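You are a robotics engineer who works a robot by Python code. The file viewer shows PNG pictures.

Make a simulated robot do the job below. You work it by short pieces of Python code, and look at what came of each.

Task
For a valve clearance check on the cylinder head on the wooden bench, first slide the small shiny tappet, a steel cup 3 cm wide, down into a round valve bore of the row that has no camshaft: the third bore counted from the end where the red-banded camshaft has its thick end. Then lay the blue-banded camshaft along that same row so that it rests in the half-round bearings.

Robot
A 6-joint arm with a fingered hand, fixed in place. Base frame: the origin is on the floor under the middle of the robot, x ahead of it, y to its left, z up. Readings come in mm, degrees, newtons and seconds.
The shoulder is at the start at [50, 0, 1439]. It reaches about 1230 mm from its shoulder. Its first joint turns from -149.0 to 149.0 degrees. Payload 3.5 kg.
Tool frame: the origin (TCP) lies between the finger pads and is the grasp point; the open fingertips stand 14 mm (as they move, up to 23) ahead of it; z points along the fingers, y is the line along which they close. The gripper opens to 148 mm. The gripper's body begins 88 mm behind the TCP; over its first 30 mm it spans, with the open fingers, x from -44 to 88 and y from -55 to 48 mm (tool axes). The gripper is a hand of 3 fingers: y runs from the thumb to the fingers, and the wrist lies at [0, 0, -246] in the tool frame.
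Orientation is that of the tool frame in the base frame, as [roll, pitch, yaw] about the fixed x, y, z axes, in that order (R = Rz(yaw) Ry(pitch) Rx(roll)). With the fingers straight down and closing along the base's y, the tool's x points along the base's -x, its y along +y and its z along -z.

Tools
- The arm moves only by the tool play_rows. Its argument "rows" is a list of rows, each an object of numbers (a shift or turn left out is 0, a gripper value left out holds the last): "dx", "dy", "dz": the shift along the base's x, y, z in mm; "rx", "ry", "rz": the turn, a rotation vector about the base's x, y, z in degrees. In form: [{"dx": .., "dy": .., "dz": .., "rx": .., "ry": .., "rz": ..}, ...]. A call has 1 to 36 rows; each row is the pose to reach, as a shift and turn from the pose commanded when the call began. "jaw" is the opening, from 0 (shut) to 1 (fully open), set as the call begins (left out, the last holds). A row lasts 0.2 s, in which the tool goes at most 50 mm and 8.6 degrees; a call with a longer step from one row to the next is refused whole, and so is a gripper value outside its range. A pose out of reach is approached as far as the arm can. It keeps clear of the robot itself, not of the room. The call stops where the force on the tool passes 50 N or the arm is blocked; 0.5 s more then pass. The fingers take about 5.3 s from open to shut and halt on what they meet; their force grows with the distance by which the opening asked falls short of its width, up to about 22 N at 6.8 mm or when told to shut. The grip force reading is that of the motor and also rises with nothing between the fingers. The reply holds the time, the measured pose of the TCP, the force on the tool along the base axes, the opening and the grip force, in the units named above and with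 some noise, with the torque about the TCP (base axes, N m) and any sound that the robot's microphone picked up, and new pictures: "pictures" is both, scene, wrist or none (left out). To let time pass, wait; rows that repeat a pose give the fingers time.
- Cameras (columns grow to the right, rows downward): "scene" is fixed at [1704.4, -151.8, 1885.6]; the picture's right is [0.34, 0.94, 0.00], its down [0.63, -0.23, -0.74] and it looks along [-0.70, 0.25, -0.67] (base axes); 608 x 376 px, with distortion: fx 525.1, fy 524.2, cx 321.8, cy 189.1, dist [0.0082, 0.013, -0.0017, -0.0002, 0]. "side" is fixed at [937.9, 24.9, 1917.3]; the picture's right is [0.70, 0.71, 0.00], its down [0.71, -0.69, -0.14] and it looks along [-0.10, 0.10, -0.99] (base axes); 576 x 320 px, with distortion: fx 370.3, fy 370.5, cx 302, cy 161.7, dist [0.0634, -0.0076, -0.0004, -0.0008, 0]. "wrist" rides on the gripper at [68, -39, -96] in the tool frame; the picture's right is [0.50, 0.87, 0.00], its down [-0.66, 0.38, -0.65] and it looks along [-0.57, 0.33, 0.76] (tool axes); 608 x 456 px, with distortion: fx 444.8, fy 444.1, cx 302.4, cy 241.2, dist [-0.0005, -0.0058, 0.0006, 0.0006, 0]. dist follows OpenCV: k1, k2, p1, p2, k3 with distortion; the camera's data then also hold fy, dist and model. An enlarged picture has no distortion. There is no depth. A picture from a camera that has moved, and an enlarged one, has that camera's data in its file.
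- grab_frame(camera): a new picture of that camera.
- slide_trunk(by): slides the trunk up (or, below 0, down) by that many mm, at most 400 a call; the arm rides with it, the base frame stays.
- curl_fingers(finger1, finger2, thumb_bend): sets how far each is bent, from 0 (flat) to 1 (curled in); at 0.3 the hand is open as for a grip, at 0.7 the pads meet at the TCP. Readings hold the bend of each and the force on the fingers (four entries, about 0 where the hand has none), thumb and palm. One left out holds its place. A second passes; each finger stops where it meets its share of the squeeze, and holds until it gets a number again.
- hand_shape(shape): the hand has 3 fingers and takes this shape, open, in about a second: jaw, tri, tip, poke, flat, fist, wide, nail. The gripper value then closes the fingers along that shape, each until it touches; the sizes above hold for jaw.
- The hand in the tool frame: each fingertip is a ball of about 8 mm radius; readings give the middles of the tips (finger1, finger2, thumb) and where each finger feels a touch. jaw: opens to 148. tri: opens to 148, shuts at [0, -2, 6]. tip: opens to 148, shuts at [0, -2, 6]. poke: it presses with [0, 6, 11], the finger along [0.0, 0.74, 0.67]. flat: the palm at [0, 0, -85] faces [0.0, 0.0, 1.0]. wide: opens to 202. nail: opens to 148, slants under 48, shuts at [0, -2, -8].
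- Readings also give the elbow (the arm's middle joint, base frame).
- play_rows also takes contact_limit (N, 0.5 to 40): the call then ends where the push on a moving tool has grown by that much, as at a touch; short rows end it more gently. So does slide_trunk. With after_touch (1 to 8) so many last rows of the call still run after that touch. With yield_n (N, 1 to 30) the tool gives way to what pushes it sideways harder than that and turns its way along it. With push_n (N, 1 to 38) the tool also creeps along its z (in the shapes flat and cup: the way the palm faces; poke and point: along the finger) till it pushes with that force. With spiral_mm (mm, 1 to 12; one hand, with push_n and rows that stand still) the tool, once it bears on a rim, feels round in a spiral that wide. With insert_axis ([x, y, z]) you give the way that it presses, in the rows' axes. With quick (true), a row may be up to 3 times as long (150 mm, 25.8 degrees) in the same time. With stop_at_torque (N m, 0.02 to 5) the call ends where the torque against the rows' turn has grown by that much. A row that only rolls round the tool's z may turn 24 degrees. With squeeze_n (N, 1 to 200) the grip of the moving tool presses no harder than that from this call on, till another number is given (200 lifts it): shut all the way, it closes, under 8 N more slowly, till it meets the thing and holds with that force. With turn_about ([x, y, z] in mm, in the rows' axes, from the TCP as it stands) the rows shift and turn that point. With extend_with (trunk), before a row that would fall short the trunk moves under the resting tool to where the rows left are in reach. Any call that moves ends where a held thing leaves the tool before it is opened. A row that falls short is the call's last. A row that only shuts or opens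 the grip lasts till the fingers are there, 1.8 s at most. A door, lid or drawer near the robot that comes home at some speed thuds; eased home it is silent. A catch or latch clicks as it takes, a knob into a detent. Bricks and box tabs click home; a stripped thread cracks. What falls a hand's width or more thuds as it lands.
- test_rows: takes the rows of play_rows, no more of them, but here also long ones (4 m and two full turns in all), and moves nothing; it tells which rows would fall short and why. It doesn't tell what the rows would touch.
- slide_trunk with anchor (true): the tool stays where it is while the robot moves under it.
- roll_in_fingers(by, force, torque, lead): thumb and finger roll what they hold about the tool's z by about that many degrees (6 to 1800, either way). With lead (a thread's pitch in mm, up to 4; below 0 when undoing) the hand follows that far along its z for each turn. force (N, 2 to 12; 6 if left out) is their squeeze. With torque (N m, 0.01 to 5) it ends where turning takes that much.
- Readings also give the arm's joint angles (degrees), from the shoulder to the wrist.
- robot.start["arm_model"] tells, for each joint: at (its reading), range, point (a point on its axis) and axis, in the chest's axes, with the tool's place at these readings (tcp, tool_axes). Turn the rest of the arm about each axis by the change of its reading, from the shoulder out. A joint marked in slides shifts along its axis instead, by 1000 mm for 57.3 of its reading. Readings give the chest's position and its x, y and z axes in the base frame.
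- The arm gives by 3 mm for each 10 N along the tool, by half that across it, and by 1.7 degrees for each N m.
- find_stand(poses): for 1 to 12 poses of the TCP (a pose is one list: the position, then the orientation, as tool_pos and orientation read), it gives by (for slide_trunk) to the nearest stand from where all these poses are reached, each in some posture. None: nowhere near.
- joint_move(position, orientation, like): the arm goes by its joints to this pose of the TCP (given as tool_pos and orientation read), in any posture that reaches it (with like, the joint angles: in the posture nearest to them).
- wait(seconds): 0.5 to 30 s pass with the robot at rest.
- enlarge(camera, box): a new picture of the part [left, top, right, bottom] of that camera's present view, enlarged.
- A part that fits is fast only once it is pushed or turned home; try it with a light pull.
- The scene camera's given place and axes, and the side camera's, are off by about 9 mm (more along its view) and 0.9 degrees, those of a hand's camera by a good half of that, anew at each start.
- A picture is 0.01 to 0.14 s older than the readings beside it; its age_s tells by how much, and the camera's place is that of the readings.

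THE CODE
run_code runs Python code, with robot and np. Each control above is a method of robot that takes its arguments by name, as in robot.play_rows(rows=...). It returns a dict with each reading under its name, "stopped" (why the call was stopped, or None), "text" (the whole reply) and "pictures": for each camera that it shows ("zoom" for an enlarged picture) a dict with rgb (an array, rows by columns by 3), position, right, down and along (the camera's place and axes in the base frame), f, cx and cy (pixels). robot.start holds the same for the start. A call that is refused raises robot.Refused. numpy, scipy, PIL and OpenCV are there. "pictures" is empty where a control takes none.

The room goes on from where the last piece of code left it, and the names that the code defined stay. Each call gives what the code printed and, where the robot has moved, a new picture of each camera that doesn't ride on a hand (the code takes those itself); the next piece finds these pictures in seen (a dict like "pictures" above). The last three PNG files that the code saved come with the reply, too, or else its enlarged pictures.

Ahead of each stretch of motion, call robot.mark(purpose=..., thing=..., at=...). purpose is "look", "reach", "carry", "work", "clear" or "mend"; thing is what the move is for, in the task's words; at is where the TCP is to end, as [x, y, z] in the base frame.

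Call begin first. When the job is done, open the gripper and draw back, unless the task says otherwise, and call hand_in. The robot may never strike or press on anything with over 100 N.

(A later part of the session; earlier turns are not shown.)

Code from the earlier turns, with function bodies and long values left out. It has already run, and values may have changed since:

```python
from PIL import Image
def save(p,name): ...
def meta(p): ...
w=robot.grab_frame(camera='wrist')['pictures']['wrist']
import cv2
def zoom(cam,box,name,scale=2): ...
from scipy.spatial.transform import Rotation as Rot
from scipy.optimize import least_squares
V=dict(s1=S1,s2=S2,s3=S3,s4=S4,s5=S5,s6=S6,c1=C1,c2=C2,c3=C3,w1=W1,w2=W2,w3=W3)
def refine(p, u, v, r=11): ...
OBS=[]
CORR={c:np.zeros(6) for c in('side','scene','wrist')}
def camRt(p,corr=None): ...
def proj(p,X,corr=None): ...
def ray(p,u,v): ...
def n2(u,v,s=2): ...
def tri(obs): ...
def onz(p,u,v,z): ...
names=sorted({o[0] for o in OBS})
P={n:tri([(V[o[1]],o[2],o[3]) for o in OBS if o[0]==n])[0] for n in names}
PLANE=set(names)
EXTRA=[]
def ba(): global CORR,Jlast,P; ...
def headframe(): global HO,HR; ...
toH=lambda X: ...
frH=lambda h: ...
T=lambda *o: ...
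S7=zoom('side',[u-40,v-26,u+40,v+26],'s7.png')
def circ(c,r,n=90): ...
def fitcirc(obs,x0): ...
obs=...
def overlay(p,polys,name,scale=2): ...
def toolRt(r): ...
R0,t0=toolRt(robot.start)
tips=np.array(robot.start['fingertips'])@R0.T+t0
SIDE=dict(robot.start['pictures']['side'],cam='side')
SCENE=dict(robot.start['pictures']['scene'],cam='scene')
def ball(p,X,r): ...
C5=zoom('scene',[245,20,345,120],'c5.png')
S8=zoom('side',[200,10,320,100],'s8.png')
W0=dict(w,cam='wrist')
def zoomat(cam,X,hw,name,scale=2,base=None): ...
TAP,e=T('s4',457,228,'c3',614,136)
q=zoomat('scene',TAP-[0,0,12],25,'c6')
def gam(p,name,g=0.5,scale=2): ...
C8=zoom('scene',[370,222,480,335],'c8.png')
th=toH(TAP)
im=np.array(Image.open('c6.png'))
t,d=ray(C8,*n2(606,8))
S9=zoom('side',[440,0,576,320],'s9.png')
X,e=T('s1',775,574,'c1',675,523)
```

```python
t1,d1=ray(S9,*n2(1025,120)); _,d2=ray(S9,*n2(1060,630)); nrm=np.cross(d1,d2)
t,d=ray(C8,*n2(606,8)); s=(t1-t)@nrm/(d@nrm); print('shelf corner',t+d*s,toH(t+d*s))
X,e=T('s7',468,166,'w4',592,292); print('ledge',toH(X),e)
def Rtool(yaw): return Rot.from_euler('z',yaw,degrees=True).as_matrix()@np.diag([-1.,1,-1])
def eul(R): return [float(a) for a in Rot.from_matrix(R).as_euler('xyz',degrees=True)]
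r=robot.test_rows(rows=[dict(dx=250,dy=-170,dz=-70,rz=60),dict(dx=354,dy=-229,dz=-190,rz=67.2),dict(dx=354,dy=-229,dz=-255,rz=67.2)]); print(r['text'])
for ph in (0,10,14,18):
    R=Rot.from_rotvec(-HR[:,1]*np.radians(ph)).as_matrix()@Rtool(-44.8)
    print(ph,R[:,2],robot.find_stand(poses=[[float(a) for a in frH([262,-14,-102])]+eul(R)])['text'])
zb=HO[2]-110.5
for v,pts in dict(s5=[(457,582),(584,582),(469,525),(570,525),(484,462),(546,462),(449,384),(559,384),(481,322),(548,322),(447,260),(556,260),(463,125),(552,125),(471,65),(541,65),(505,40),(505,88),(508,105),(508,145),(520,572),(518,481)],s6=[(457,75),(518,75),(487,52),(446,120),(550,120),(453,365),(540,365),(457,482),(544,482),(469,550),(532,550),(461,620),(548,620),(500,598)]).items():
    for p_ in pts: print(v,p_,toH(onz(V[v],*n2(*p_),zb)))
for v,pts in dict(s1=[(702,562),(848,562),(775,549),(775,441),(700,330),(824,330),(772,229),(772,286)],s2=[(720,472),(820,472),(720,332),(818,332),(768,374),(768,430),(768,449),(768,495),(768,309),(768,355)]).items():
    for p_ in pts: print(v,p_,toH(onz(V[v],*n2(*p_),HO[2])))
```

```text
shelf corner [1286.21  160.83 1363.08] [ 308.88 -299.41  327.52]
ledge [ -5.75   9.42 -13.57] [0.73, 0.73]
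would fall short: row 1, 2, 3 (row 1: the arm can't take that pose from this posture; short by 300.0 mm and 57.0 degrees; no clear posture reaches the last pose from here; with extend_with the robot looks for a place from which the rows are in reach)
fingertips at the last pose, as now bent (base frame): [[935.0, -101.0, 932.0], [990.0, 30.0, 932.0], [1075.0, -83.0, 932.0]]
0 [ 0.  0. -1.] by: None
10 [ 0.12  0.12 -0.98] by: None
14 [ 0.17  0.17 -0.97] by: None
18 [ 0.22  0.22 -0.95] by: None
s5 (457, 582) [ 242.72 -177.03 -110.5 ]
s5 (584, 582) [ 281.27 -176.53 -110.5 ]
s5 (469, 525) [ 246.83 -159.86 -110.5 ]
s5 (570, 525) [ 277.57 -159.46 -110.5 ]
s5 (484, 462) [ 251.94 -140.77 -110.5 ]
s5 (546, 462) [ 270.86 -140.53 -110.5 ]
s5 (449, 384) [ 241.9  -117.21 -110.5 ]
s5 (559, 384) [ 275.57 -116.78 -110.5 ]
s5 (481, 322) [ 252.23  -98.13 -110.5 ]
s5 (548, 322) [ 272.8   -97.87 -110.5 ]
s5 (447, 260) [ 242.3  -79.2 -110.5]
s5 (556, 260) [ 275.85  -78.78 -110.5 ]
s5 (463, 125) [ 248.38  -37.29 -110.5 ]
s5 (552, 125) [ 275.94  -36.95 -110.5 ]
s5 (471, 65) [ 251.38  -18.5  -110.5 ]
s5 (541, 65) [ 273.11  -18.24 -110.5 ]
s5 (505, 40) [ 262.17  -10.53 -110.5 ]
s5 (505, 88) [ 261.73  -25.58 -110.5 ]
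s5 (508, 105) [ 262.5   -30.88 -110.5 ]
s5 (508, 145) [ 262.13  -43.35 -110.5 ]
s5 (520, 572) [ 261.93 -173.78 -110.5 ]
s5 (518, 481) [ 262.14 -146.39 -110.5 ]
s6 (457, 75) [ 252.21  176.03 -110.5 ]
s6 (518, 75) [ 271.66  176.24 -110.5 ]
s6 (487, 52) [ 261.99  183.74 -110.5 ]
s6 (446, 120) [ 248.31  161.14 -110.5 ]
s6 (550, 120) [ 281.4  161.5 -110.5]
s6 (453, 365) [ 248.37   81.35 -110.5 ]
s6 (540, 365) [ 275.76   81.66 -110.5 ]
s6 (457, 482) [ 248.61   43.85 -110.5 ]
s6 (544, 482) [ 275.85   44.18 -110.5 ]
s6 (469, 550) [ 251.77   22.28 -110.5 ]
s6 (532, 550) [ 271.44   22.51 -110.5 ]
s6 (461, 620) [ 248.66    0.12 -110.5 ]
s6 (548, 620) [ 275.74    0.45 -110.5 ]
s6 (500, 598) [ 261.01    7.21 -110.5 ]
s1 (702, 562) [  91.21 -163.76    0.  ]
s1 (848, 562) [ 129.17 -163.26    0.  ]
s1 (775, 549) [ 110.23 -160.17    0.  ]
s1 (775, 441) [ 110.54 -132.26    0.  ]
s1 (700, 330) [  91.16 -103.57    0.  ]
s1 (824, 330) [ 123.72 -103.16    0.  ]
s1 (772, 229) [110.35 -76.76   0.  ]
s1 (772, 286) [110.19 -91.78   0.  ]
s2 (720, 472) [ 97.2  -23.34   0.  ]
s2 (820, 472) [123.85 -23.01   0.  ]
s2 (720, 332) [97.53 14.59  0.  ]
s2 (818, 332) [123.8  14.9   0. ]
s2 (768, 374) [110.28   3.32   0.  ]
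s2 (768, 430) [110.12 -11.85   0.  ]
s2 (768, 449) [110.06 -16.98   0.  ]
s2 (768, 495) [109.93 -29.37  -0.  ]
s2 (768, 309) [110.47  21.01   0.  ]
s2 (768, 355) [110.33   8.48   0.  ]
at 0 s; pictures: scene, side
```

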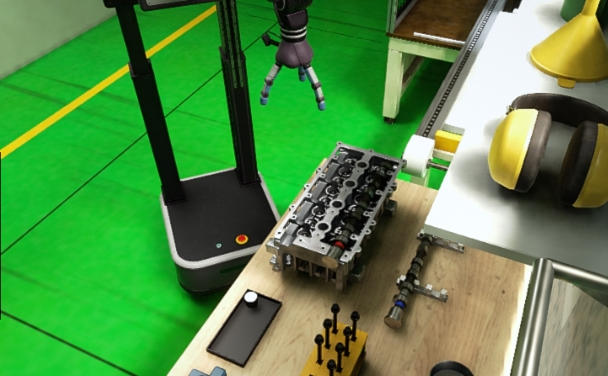

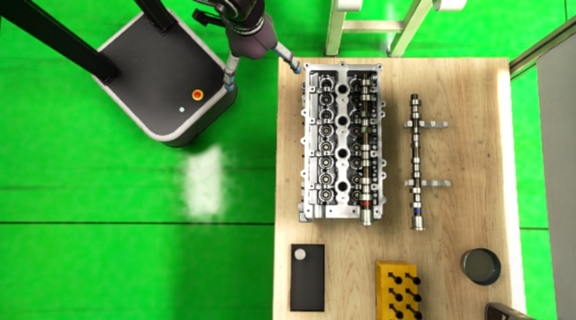

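```python
for dz in (0,-10,-20,-30,-40,-50,-60,-80,10,15):
    print(dz,robot.test_rows(rows=[dict(dx=100,dy=-60,dz=dz,rz=20)])['text'].split('\n')[0])
print(robot.test_rows(rows=[dict(dx=354*k/20,dy=-229*k/20,dz=-190*k/20,rz=67.2*k/20) for k in range(1,21)])['text'])
print(robot.test_rows(rows=[dict(dx=354*k/20,dy=-229*k/20,dz=0,rz=67.2*k/20) for k in range(1,21)])['text'])
L=lambda X:[float(a) for a in X]
for z in (938,1000,1060,1150): print(z,robot.find_stand(poses=[[1000.5,-52,z]+eul(Rtool(67.2))])['text'])
print(robot.find_stand(poses=[[1000.5,-52,z]+eul(Rtool(67.2)) for z in (938,990)])['text'])
for ph in (14,18,22,26,30):
  for z in (-102,-90,-80):
    R=Rot.from_rotvec(-HR[:,1]*np.radians(ph)).as_matrix()@Rtool(-44.8)
    X=frH([262,-14,z]); wv=X-246*R[:,2]
    print(ph,z,round(np.hypot(wv[0]-50,wv[1])),robot.find_stand(poses=[L(X)+eul(R)])['text'])
```

```text
0 every row is in reach
-10 would fall short: row 1 (row 1: the arm can't take that pose from this posture; short by 88.0 mm and 15.0 degrees; no clear posture reaches the last pose from here; with extend_with the robot looks for a place from which the rows are in reach)
-20 would fall short: row 1 (row 1: the arm can't take that pose from this posture; short by 109.0 mm and 18.0 degrees; no clear posture reaches the last pose from here; with extend_with the robot looks for a place from which the rows are in reach)
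-30 would fall short: row 1 (row 1: the arm can't take that pose from this posture; short by 111.0 mm and 18.0 degrees; no clear posture reaches the last pose from here; with extend_with the robot looks for a place from which the rows are in reach)
-40 would fall short: row 1 (row 1: the arm can't take that pose from this posture; short by 120.0 mm and 19.0 degrees; no clear posture reaches the last pose from here; with extend_with the robot looks for a place from which the rows are in reach)
-50 would fall short: row 1 (row 1: the arm can't take that pose from this posture; short by 125.0 mm and 19.0 degrees; the last pose is in reach with the trunk moved by -50.0 mm; with extend_with the robot looks for a place from which the rows are in reach)
-60 would fall short: row 1 (row 1: the arm can't take that pose from this posture; short by 129.0 mm and 19.0 degrees; no clear posture reaches the last pose from here; with extend_with the robot looks for a place from which the rows are in reach)
-80 would fall short: row 1 (row 1: the arm can't take that pose from this posture; short by 140.0 mm and 19.0 degrees; no clear posture reaches the last pose from here; with extend_with the robot looks for a place from which the rows are in reach)
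10 would fall short: row 1 (row 1: the arm can't take that pose from this posture; short by 98.0 mm and 16.0 degrees; no clear posture reaches the last pose from here; with extend_with the robot looks for a place from which the rows are in reach)
15 would fall short: row 1 (row 1: the arm can't take that pose from this posture; short by 108.0 mm and 18.0 degrees; no clear posture reaches the last pose from here; with extend_with the robot looks for a place from which the rows are in reach)
would fall short: row 1, 2, 3, 4, 5, 6, 7, 8, 9, 10, 11, 12, 13, 14, 15, 16, 17, 18, 19, 20 (row 1: the arm can't take that pose from this posture; short by 21.0 mm and 3.0 degrees; no clear posture reaches the last pose from here; with extend_with the robot looks for a place from which the rows are in reach)
fingertips at the last pose, as now bent (base frame): [[935.0, -101.0, 997.0], [990.0, 30.0, 997.0], [1075.0, -83.0, 997.0]]
every row is in reach
fingertips at the last pose, as now bent (base frame): [[935.0, -101.0, 1187.0], [990.0, 30.0, 1187.0], [1075.0, -83.0, 1187.0]]
938 by: None
1000 by: None
1060 by: None
1150 by: None
by: None
14 -102 1001 by: None
14 -90 1001 by: None
14 -80 1001 by: None
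18 -102 986 by: None
18 -90 986 by: None
18 -80 986 by: None
22 -102 972 by: None
22 -90 972 by: None
22 -80 972 by: None
26 -102 959 by: None
26 -90 959 by: None
26 -80 959 by: None
30 -102 945 by: None
30 -90 945 by: None
30 -80 945 by: None
at 0 s; pictures: scene, side
```

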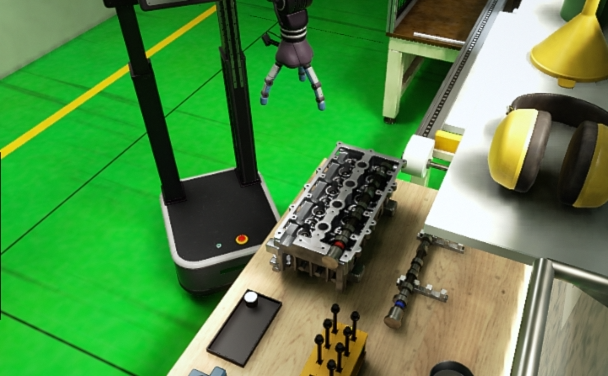

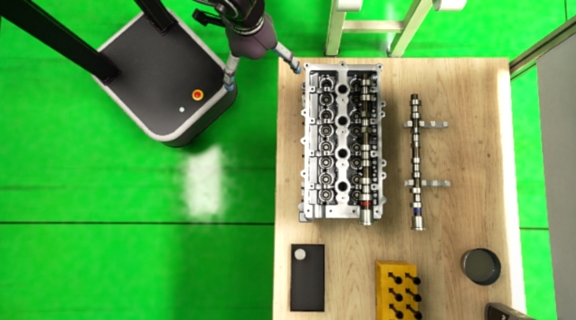

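```python
last=robot.start
def show(r):
    global last
    last=r; print(r['text'])
    return r
def rows_to(d,rz=0,n=10):
    out=[]
    for k in range(1,n+1):
        s=k/n; s=s*s*(3-2*s)
        out.append(dict(dx=float(d[0]*s),dy=float(d[1]*s),dz=0.,rz=float(rz*s)))
    return out
robot.mark(purpose='reach',thing='tappet',at=L([TAP[0],TAP[1],TAP[2]+10]))
show(robot.hand_shape(shape='tri'))
d=TAP-np.array(last['tool_pos'])
r=show(robot.play_rows(rows=rows_to(d,67.2,19),jaw=44/148,pictures='wrist'))
WA=dict(r['pictures']['wrist'],cam='wrist'); V['wa']=WA; RA=r
zoomat('wrist',frH([55,-90,0]),130,'wa1',base=WA)
zoomat('wrist',frH([55,120,0]),130,'wa2',base=WA)
overlay(WA,[P[n] for n in names]+[circ(TAP,13.8)],'wa.png')
```

```text
time: 0.9
tool_pos: [646.0, 177.4, 1192.3]
orientation: [180.0, 0.0, -180.0]
force: [-1.1, 0.1, 0.6]
ft_torque: [0.0, 0.02, -0.01]
grip_width: 148.0
grasp_force: 0.0
shape: tri
bend: [0.3, 0.3, 0.3]
finger forces: [0.0, 0.1, 0.0, 0.1, 0.0, 0.1]
fingertips: [[70.8, 40.8, 6.8], [-70.4, 42.1, 6.0], [-0.6, -82.1, 5.5]]
joint angles: [-16.6, 0.0, 5.2, 5.2, 0.0, -90.0, -73.4]
elbow: [547.8, 148.1, 1438.4]
trunk travel left (down, up): [-954.0, 16.0]
chest position: [0.9, 0.1, 1439.5]
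chest axes: [[1.0, 0.0, 0.0], [0.0, 1.0, -0.0001], [0.0, 0.0001, 1.0]]
time: 5.1
tool_pos: [1000.5, -52.7, 1192.7]
orientation: [179.8, -0.1, -112.9]
force: [0.3, -0.3, -0.3]
ft_torque: [0.01, 0.0, 0.0]
grip_width: 44.2
grasp_force: 0.1
shape: tri
bend: [0.58, 0.58, 0.58]
finger forces: [0.0, 0.0, 0.0, 0.1, 0.0, 0.0]
fingertips: [[26.0, 14.7, 6.1], [-26.0, 15.1, 5.9], [0.1, -30.6, 6.7]]
joint angles: [3.1, 0.0, 14.7, 14.7, -0.2, -90.2, -160.2]
elbow: [901.7, -47.5, 1440.1]
joints allow a turn about the tool's z of: [330.0, -10.0]
trunk travel left (down, up): [-954.0, 16.0]
chest position: [1.0, 0.1, 1439.5]
chest axes: [[1.0, 0.0, 0.0], [0.0, 1.0, -0.0001], [0.0, 0.0001, 1.0]]
at 5 s; pictures: scene, side, wa1.png, wa2.png, wa.png
```

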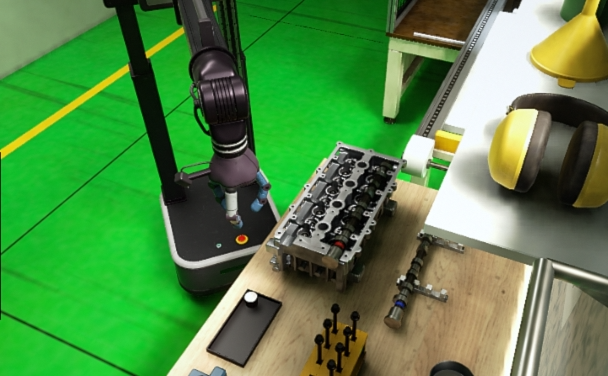

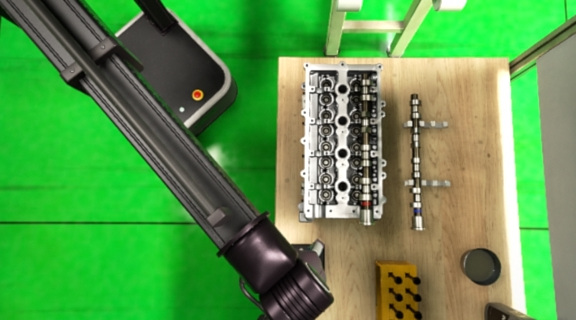

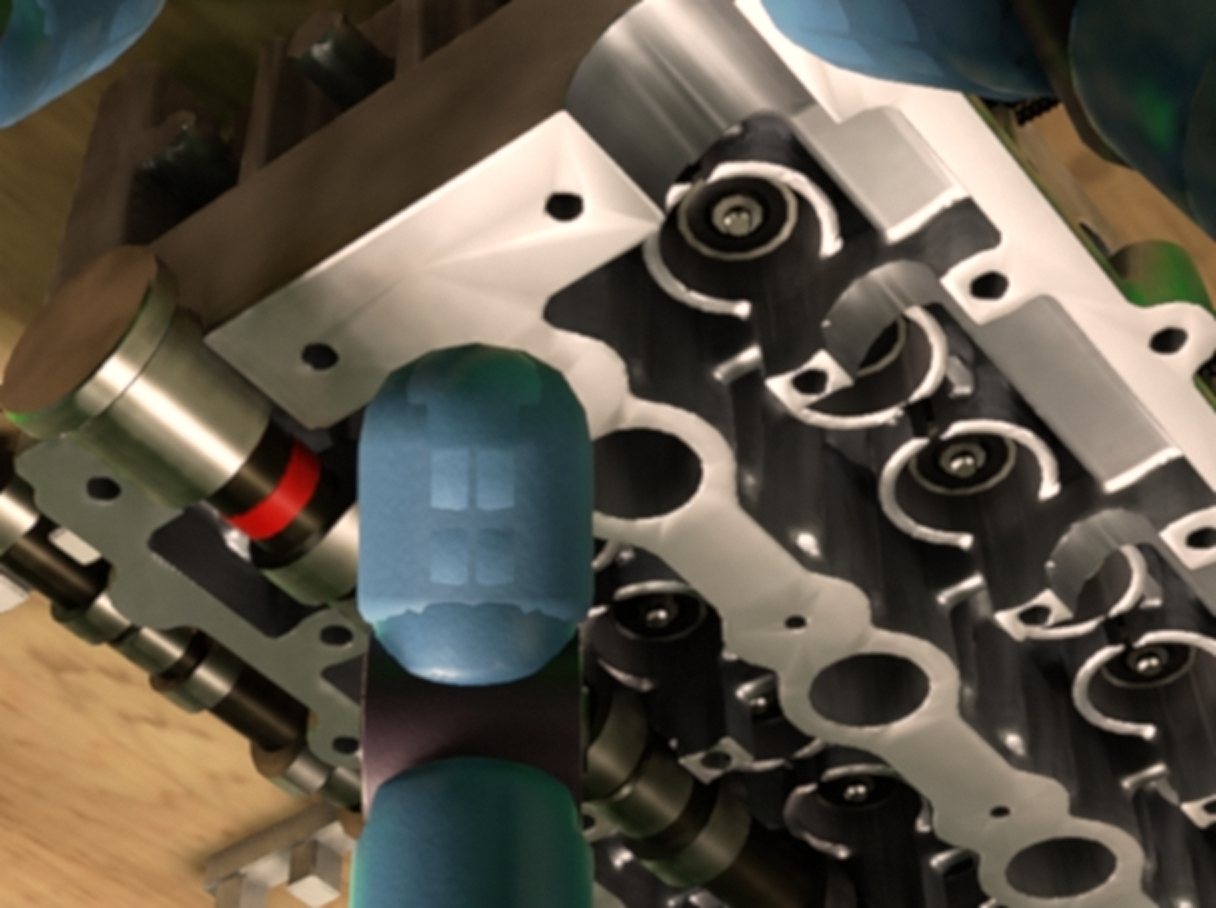

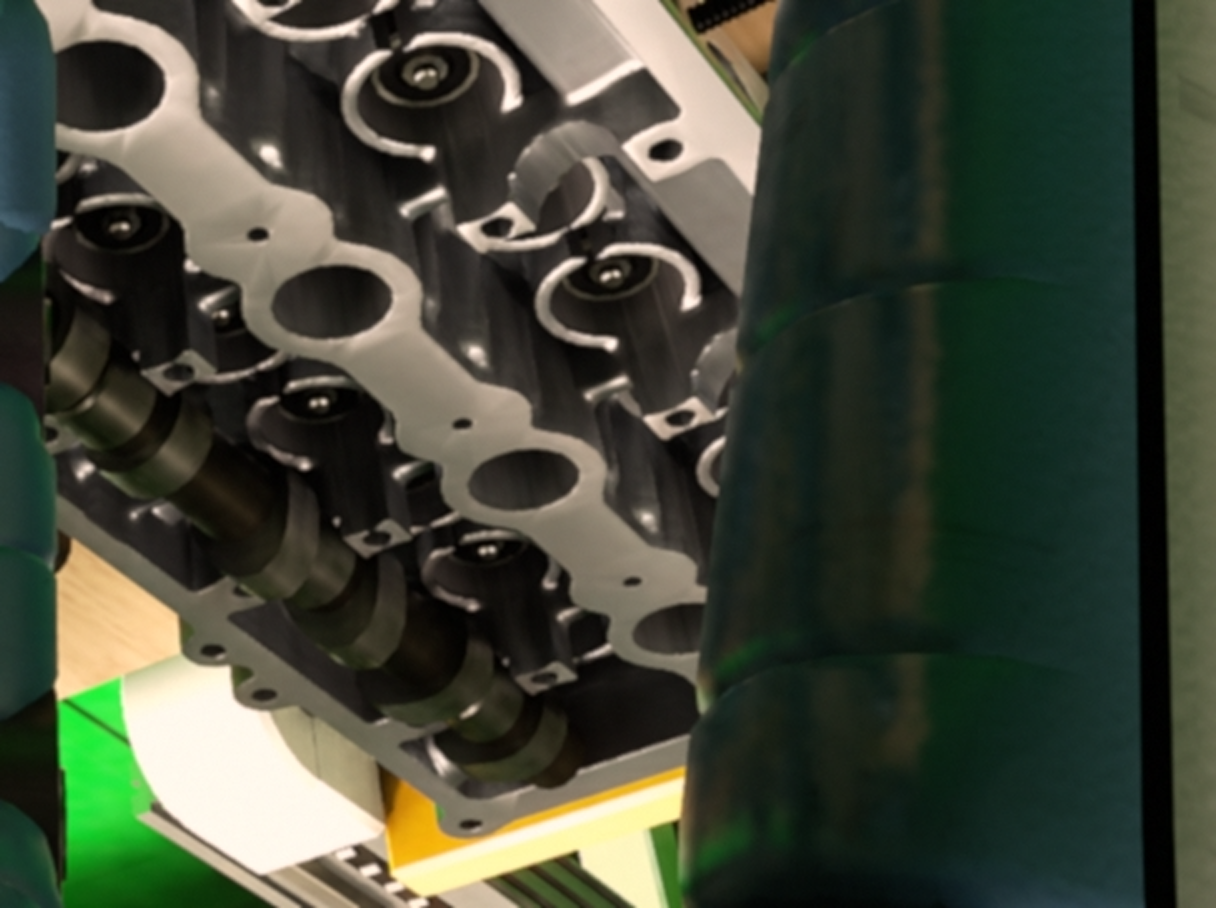

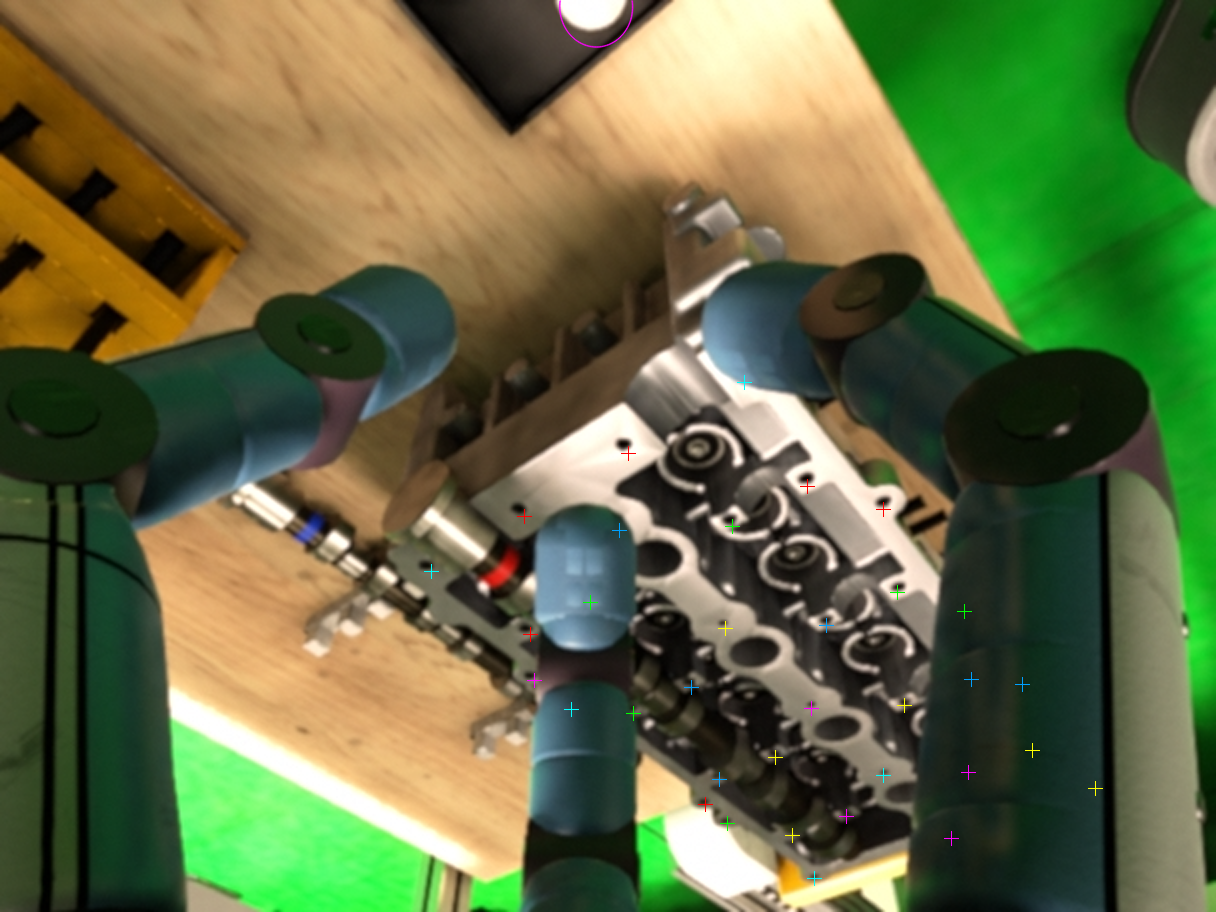

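```python
def addobs(v,txt,r=14):
    t=txt.split()
    for i in range(0,len(t),3):
        u,w_=n2(float(t[i+1]),float(t[i+2])); q=refine(V[v],u,w_,r)
        if q is not None and np.hypot(q[0]-u,q[1]-w_)<1.5: u,w_=q
        OBS.append((t[i],v,u,w_))
addobs('wa1','BI0 564 206 RI0 319 356 RO0 103 489 BL1 989 285 L1 1169 340 BI1 810 381 BI2 1036 614 H2 795 622 H3 1000 811 E1 336 635 E2 346 745 RI2 716 761')
addobs('wa2','BL2 666 149 BI2 499 226 H2 258 234 H3 462 423 H4 632 581 BI3 680 417 RI2 178 373 RI3 377 538 RI4 544 678 E3 213 651 E4 263 695 R4 471 824')
sv=list(EXTRA); EXTRA[:]=[]
ba(); headframe()
TAP,e=T('s4',457,228,'c3',614,136); print(TAP,toH(TAP),e)
def tipsW(r):
    R,t=toolRt(r); return np.array(r['fingertips'])@R.T+t
q=zoomat('scene',np.array(last['tool_pos'])+[0,0,35],70,'c9'); overlay(q,[ball(q,x,8) for x in tipsW(last)],'c9.png')
overlay(WA,[ball(WA,x,8) for x in tipsW(last)]+[circ(TAP,13.8)],'wa.png')
overlay(C5,[ball(C5,x,8) for x in tips],'c5.png')
```

```text
side [ 5.37 -5.14  8.59 -0.36 -0.73 -0.29] sd [2.8  2.28 5.14 0.13 0.17 0.21]
scene [11.63 11.58 -7.28  0.    0.12  0.44] sd [3.47 2.6  6.17 0.06 0.17 0.15]
wrist [ 3.78  0.61 -6.69 -0.1  -0.64 -0.14] sd [1.75 2.37 3.2  0.03 0.14 0.16]
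pt sd [0.9  0.98 3.13]
{'s1': 0.35, 's2': 0.26, 'w1': 0.21, 'c1': 0.25, 'c2': 0.19, 'w2': 0.2, 's3': 0.17, 'w3': 0.25, 'wa1': 15.74, 'wa2': 0.23}
HO [ 859.23  150.96 1029.42] angle of a 135.27235324792167
[1005.27  -55.84  922.88] [ -44.15 -249.29 -106.54] [0.27, 0.27]
at 5 s; pictures: c9.png, wa.png, c5.png
```

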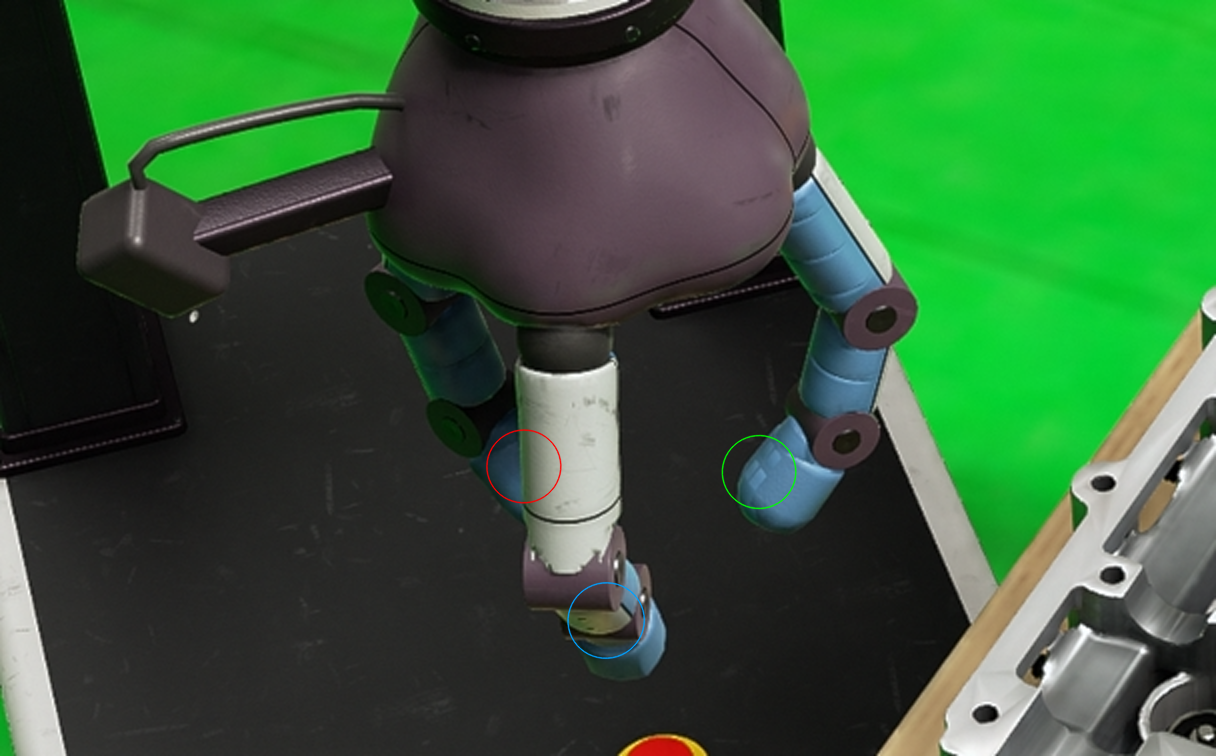

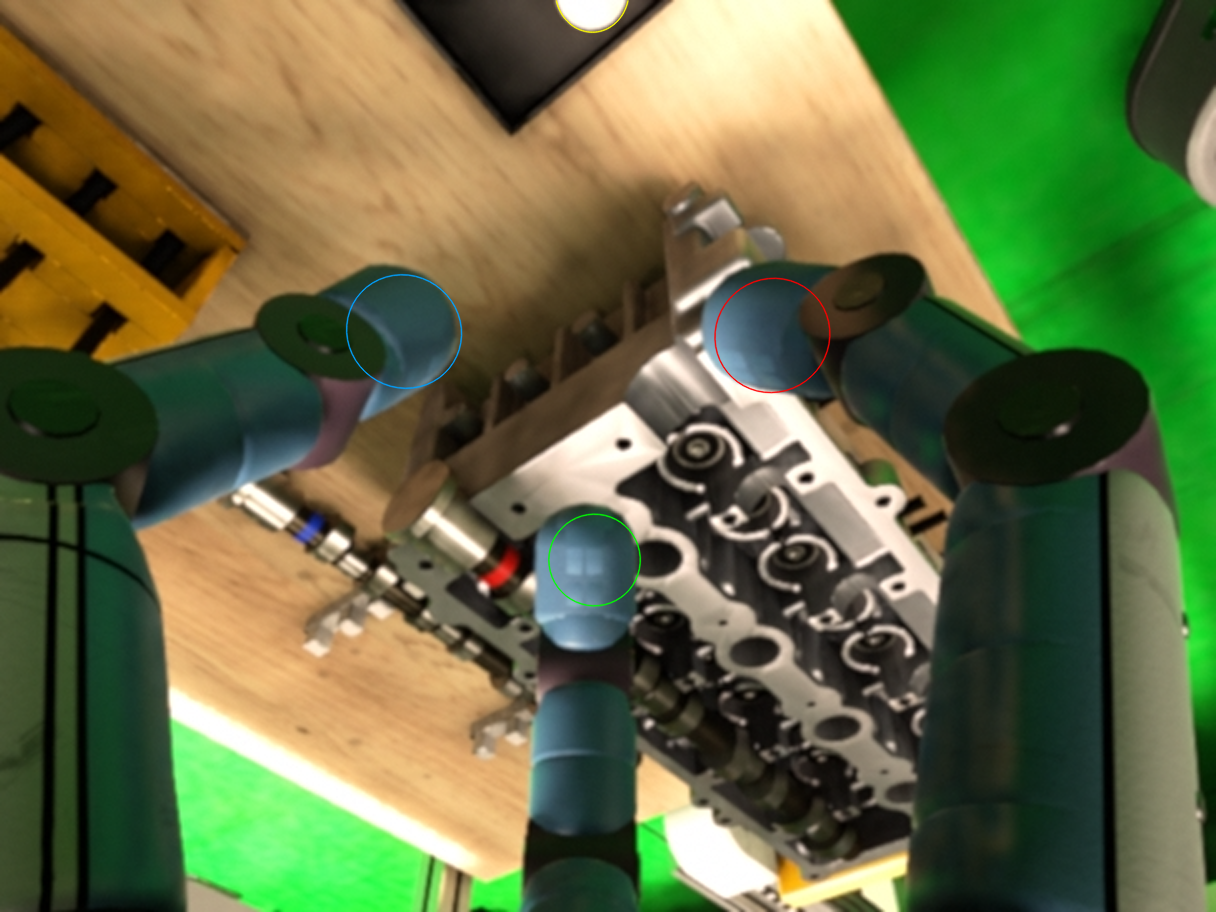

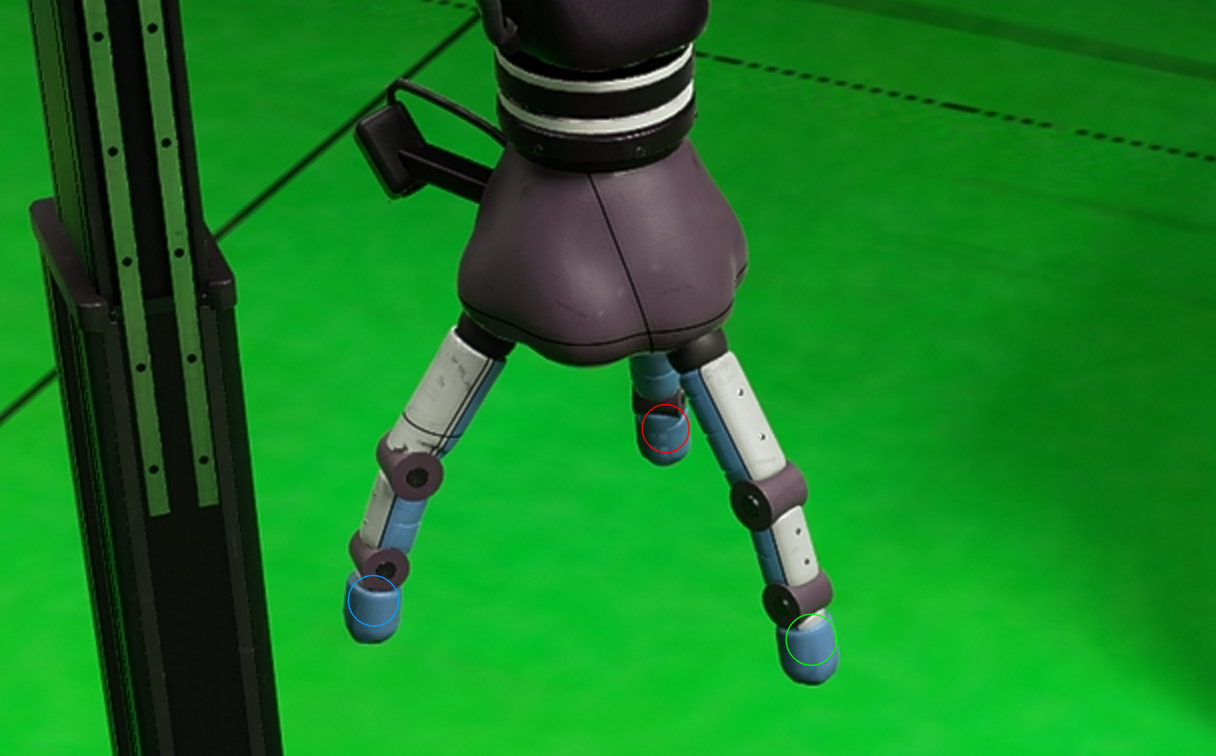

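```python
OBS[:]=[o for o in OBS if not(o[1]=='wa1' and o[0] in('E1','E2'))]
addobs('wa1','RO1 336 635 E1 346 745')
ST={}
for k in('w0','w1','w2','w3','w4'): V[k]['st']='A'
for k in('wa','wa1','wa2'): V[k]['st']='B'
def camRt(p,corr=None):
    C=(corr or CORR); c=C[p['cam']]+C.get(p.get('st'),0)
    if '_R' not in p:
        R=np.array([p['right'],p['down'],p['along']]).T
        u,s,vt=np.linalg.svd(R); p['_R']=u@vt
    R=p['_R']
    return R@Rot.from_rotvec(np.radians(c[3:])).as_matrix(),np.array(p['position'])+R@c[:3]
def ba(verbose=True):
    global P,CORR
    names=sorted({o[0] for o in OBS}); idx={n:i for i,n in enumerate(names)}
    for n in names:
        if n not in P: P[n]=tri([(V[o[1]],o[2],o[3]) for o in OBS if o[0]==n])[0]
    cams=['side','scene','wrist']+sorted({V[o[1]]['st'] for o in OBS if 'st' in V[o[1]]}); m=6*len(cams)
    x0=np.concatenate([CORR.get(c,np.zeros(6)) for c in cams]+[P[n] for n in names])
    byv={}
    for n,v,u,w in OBS: byv.setdefault(v,[]).append((idx[n],u,w))
    byv={k:np.array(v) for k,v in byv.items()}
    pl=[idx[n] for n in names if n in PLANE]
    def res(x):
        corr={c:x[6*i:6*i+6] for i,c in enumerate(cams)}; X=x[m:].reshape(-1,3); r=[]
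        base={c:corr[c] for c in cams[:3]}
        for v,a in byv.items():
            r.append(((proj(V[v],X[a[:,0].astype(int)],corr)-a[:,1:])/V[v].get('sig',0.3)).ravel())
        for v,Xk,u,w,s in EXTRA: r.append((proj(V[v],Xk,base)-[u,w])/s)
        r.append((X[pl,2]-X[pl,2].mean())/0.15)
        for c in cams:
            k=0.55 if c=='wrist' else 1
            r.append(corr[c]/(k*np.array([5,5,9,.55,.55,.55]) if c in cams[:3] else np.array([.25,.25,.25,.06,.06,.06])))
        return np.concatenate(r)
    s=least_squares(res,x0,loss='soft_l1',f_scale=2)
    CORR={c:s.x[6*i:6*i+6] for i,c in enumerate(cams)}
    P.update({n:s.x[m+3*i:m+3+3*i] for n,i in idx.items()})
    sd=np.sqrt(np.diag(np.linalg.inv(s.jac.T@s.jac)))
    for i,c in enumerate(cams): print(c,CORR[c],'sd',sd[6*i:6*i+6])
    print('pt sd',sd[m+3*idx['BI2']:m+3+3*idx['BI2']],'cost',s.cost)
    print({v:round(float(np.sqrt(((proj(V[v],s.x[m:].reshape(-1,3)[a[:,0].astype(int)])-a[:,1:])**2).mean())),2) for v,a in byv.items()})
ba(); headframe(); TAP,e=T('s4',457,228,'c3',614,136); print(TAP,toH(TAP),e)
EXTRA[:]=sv+[('c9',tipsW(last)[1],*n2(777,493),2.5),('wa',tipsW(last)[1],*n2(586,552),2),('wa',tipsW(last)[0],*n2(763,326),3),('wa',tipsW(last)[2],*n2(397,326),3)]
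ba(); headframe(); TAP,e=T('s4',457,228,'c3',614,136); print(TAP,toH(TAP),e)
for v,Xk,u,w_,s in EXTRA: print(v,proj(V[v],Xk)-[u,w_])
```

```text
side [ 3.71 -2.61  9.35 -0.23 -0.56 -0.3 ] sd [2.52 2.   5.51 0.11 0.15 0.2 ]
scene [10.28 10.8  -7.56 -0.04  0.21  0.38] sd [3.31 2.67 6.67 0.05 0.16 0.14]
wrist [ 2.6   0.95 -6.22 -0.18 -0.53 -0.07] sd [1.68 2.62 3.45 0.05 0.14 0.16]
A [-0.01  0.27 -0.31 -0.02  0.04  0.  ] sd [0.25 0.29 0.3  0.05 0.06 0.04]
B [ 0.03 -0.26  0.29  0.02 -0.06 -0.  ] sd [0.25 0.28 0.29 0.05 0.06 0.04]
pt sd [0.98 1.12 3.45] cost 55.53258653883605
{'s1': 0.16, 's2': 0.23, 'w1': 0.15, 'c1': 0.15, 'c2': 0.15, 'w2': 0.17, 's3': 0.16, 'w3': 0.2, 'wa1': 0.12, 'wa2': 0.16}
HO [ 860.3   151.3  1029.96] angle of a 135.2426965533604
[1006.08  -55.03  922.92] [ -43.87 -248.79 -107.04] [0.06, 0.06]
side [ 1.77 -4.9   1.22 -0.25 -0.55  0.01] sd [2.05 1.65 1.19 0.11 0.14 0.07]
scene [  4.59   6.78 -15.09  -0.04   0.44   0.58] sd [1.55 0.99 1.84 0.04 0.07 0.06]
wrist [  5.61   2.55 -11.38  -0.18  -0.73   0.16] sd [0.45 0.41 0.62 0.05 0.07 0.07]
A [-0.03  0.19 -0.47 -0.02  0.03  0.01] sd [0.24 0.26 0.35 0.05 0.05 0.04]
B [ 0.07 -0.14  0.32  0.01 -0.06  0.  ] sd [0.25 0.25 0.3  0.05 0.06 0.04]
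pt sd [0.34 0.33 0.56] cost 68.57327112862296
{'s1': 0.16, 's2': 0.23, 'w1': 0.15, 'c1': 0.15, 'c2': 0.15, 'w2': 0.17, 's3': 0.16, 'w3': 0.2, 'wa1': 0.12, 'wa2': 0.16}
HO [ 858.32  151.17 1033.63] angle of a 134.93244679366015
[1003.73  -57.06  926.09] [ -44.13 -250.12 -107.54] [0.11, 0.11]
c5 [ 1.05 -0.19]
c5 [-0.43 -2.04]
c5 [-0.49  1.86]
s8 [ 0.33 -0.48]
s8 [-0.87 -2.85]
w0 [2.56 0.81]
w0 [-0.68  7.53]
w0 [-7.87  3.37]
c9 [-3.79 -1.55]
wa [ 0.47 -2.84]
wa [-4.09  0.18]
wa [ 1.67 -0.67]
at 5 s; pictures: none, as the robot has not moved
```

```python
RB=show(robot.slide_trunk(by=-215))
def wrist(name,st):
    p=robot.grab_frame(camera='wrist'); q=dict(p['pictures']['wrist'],cam='wrist',st=st); V[name]=q; return q,p
WB,pb=wrist('wb','C'); print(pb['text'])
overlay(WB,[circ(TAP,13.8),circ(TAP-[0,0,25],13.8)],'wb.png')
q=zoomat('wrist',TAP-[0,0,10],110,'wb1',base=WB); q['st']='C'; gam(q,'wb1.png',0.6)
q=zoomat('scene',TAP+[0,0,30],60,'c10')
```

```text
time: 8.0
tool_pos: [1000.3, -52.4, 978.4]
orientation: [179.8, -0.1, -112.8]
force: [0.3, -0.5, 0.6]
ft_torque: [0.03, 0.01, 0.01]
grip_width: 44.2
grasp_force: 0.1
shape: tri
bend: [0.58, 0.58, 0.58]
finger forces: [0.1, 0.1, 0.0, 0.1, 0.0, 0.0]
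fingertips: [[26.0, 14.7, 6.1], [-26.0, 15.1, 5.9], [0.1, -30.6, 6.7]]
joint angles: [3.1, 0.0, 14.7, 14.7, -0.2, -90.2, -160.2]
elbow: [900.8, -46.6, 1228.0]
trunk travel left (down, up): [-739.0, 231.0]
chest position: [0.3, 0.4, 1223.6]
chest axes: [[1.0, 0.0, 0.0], [0.0, 1.0, 0.0], [0.0, 0.0, 1.0]]
taken
at 9 s; pictures: scene, side, wb.png, wb1.png, c10.png
```

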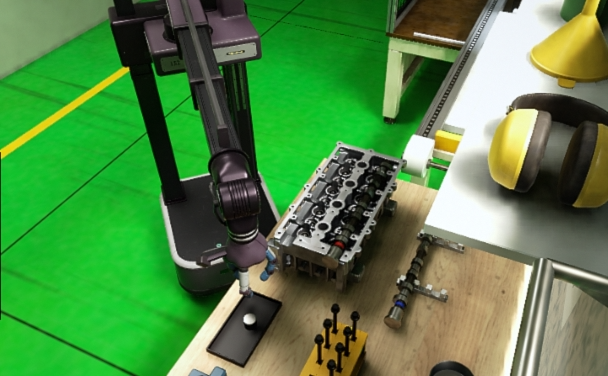

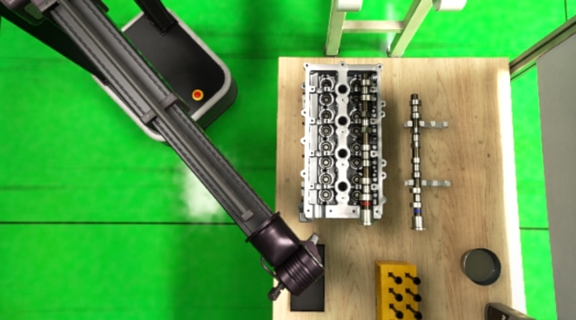

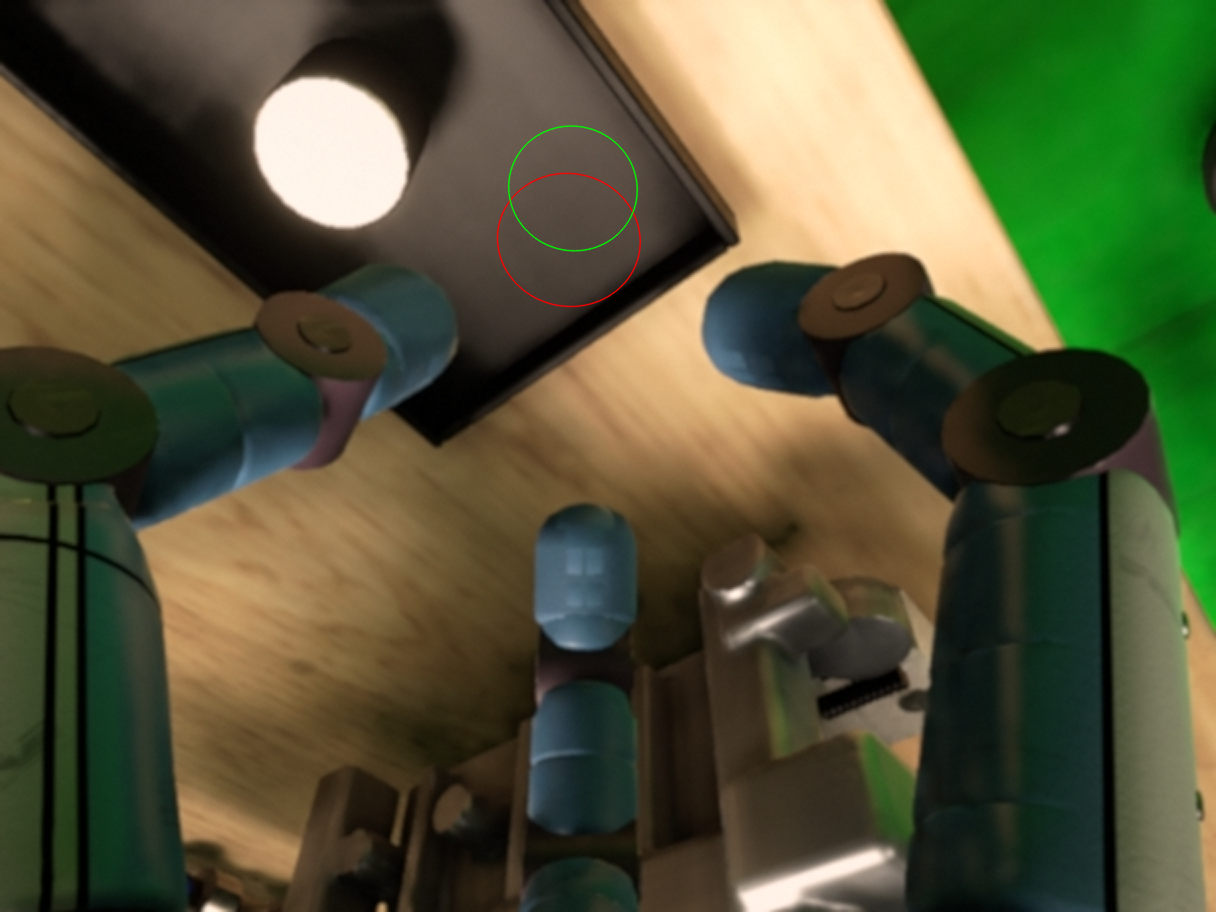

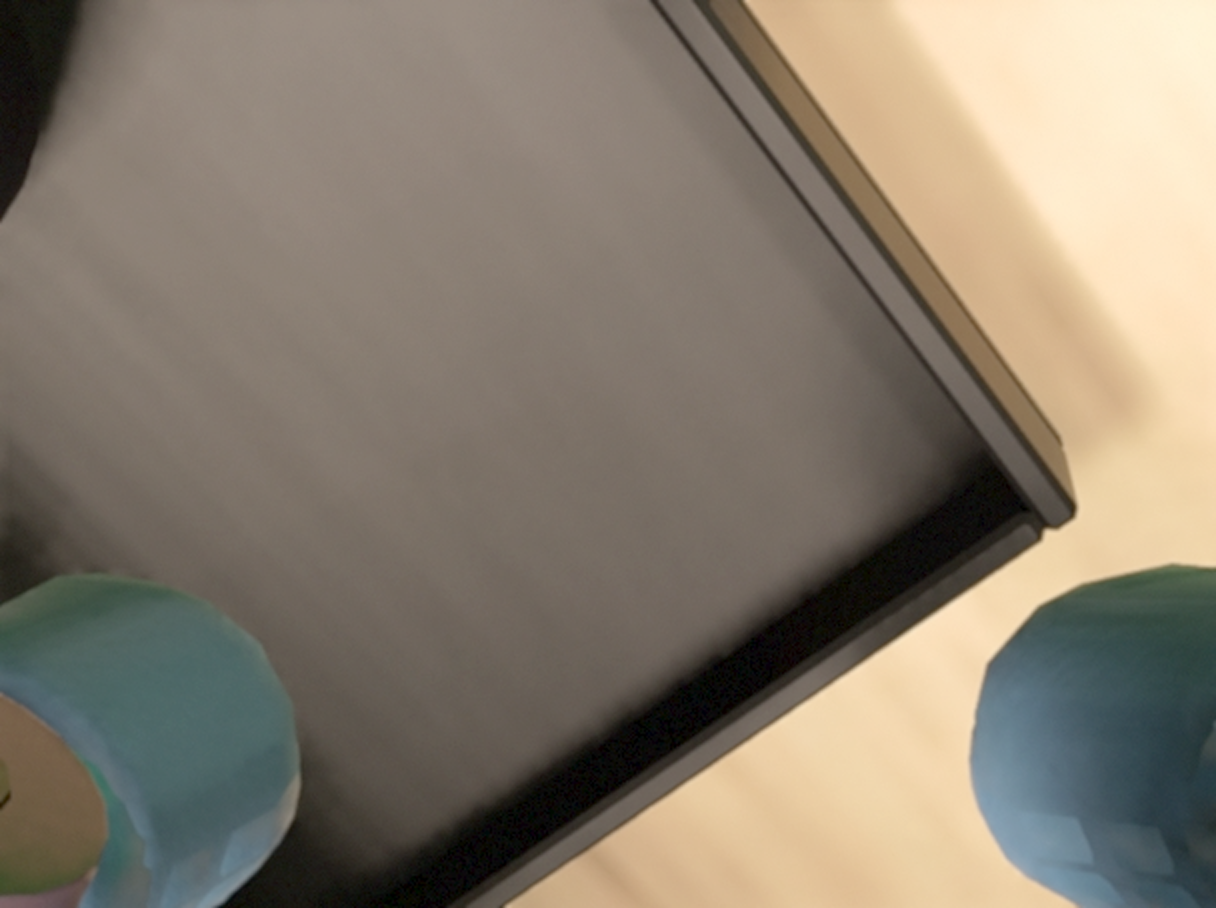

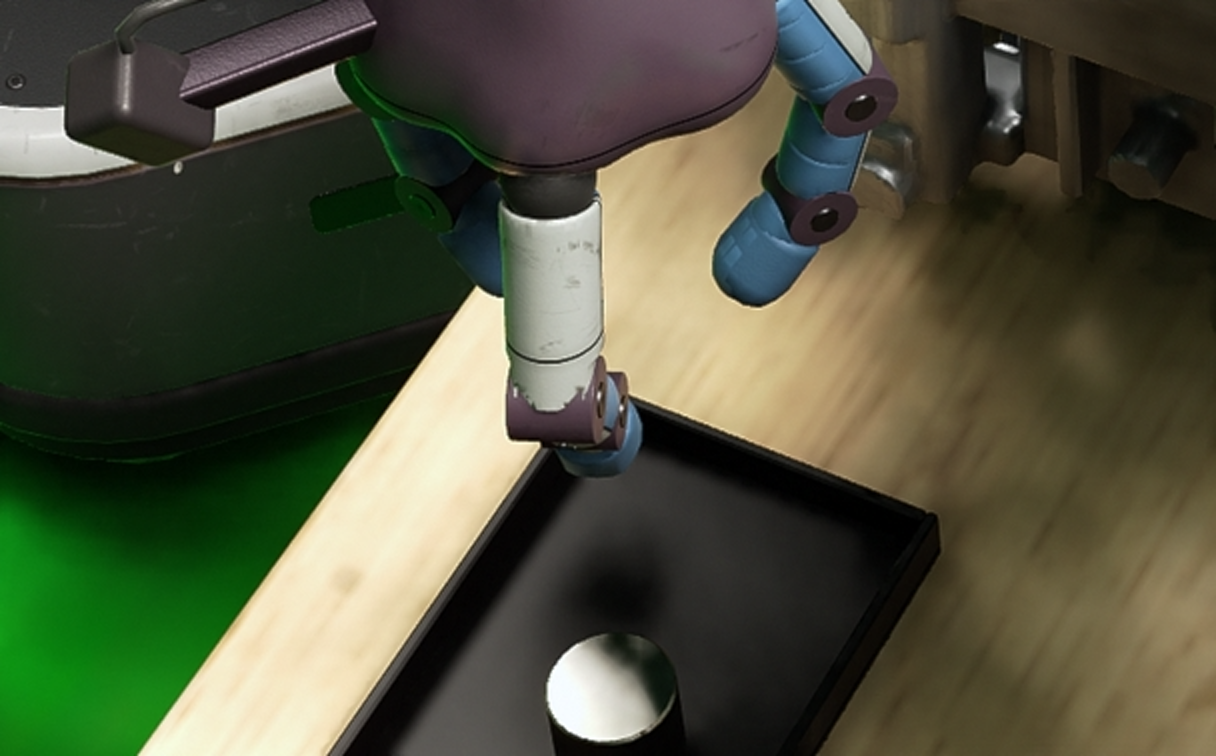

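```python
X0=onz(WB,*n2(332,152),TAP[2]); print(X0)
q=zoomat('wrist',X0-[0,0,10],75,'wb2',base=WB); q['st']='C'; gam(q,'wb2.png',0.6)
q=zoomat('scene',X0+[0,0,0],50,'c11')
q=zoomat('wrist',(frH([19,-222,-121])+frH([-67,-222,-121]))/2,100,'wb3',base=WB); q['st']='C'; gam(q,'wb3.png',0.6)
```

```text
[1047.78  -69.74  926.09]
at 9 s; pictures: wb2.png, c11.png, wb3.png
```

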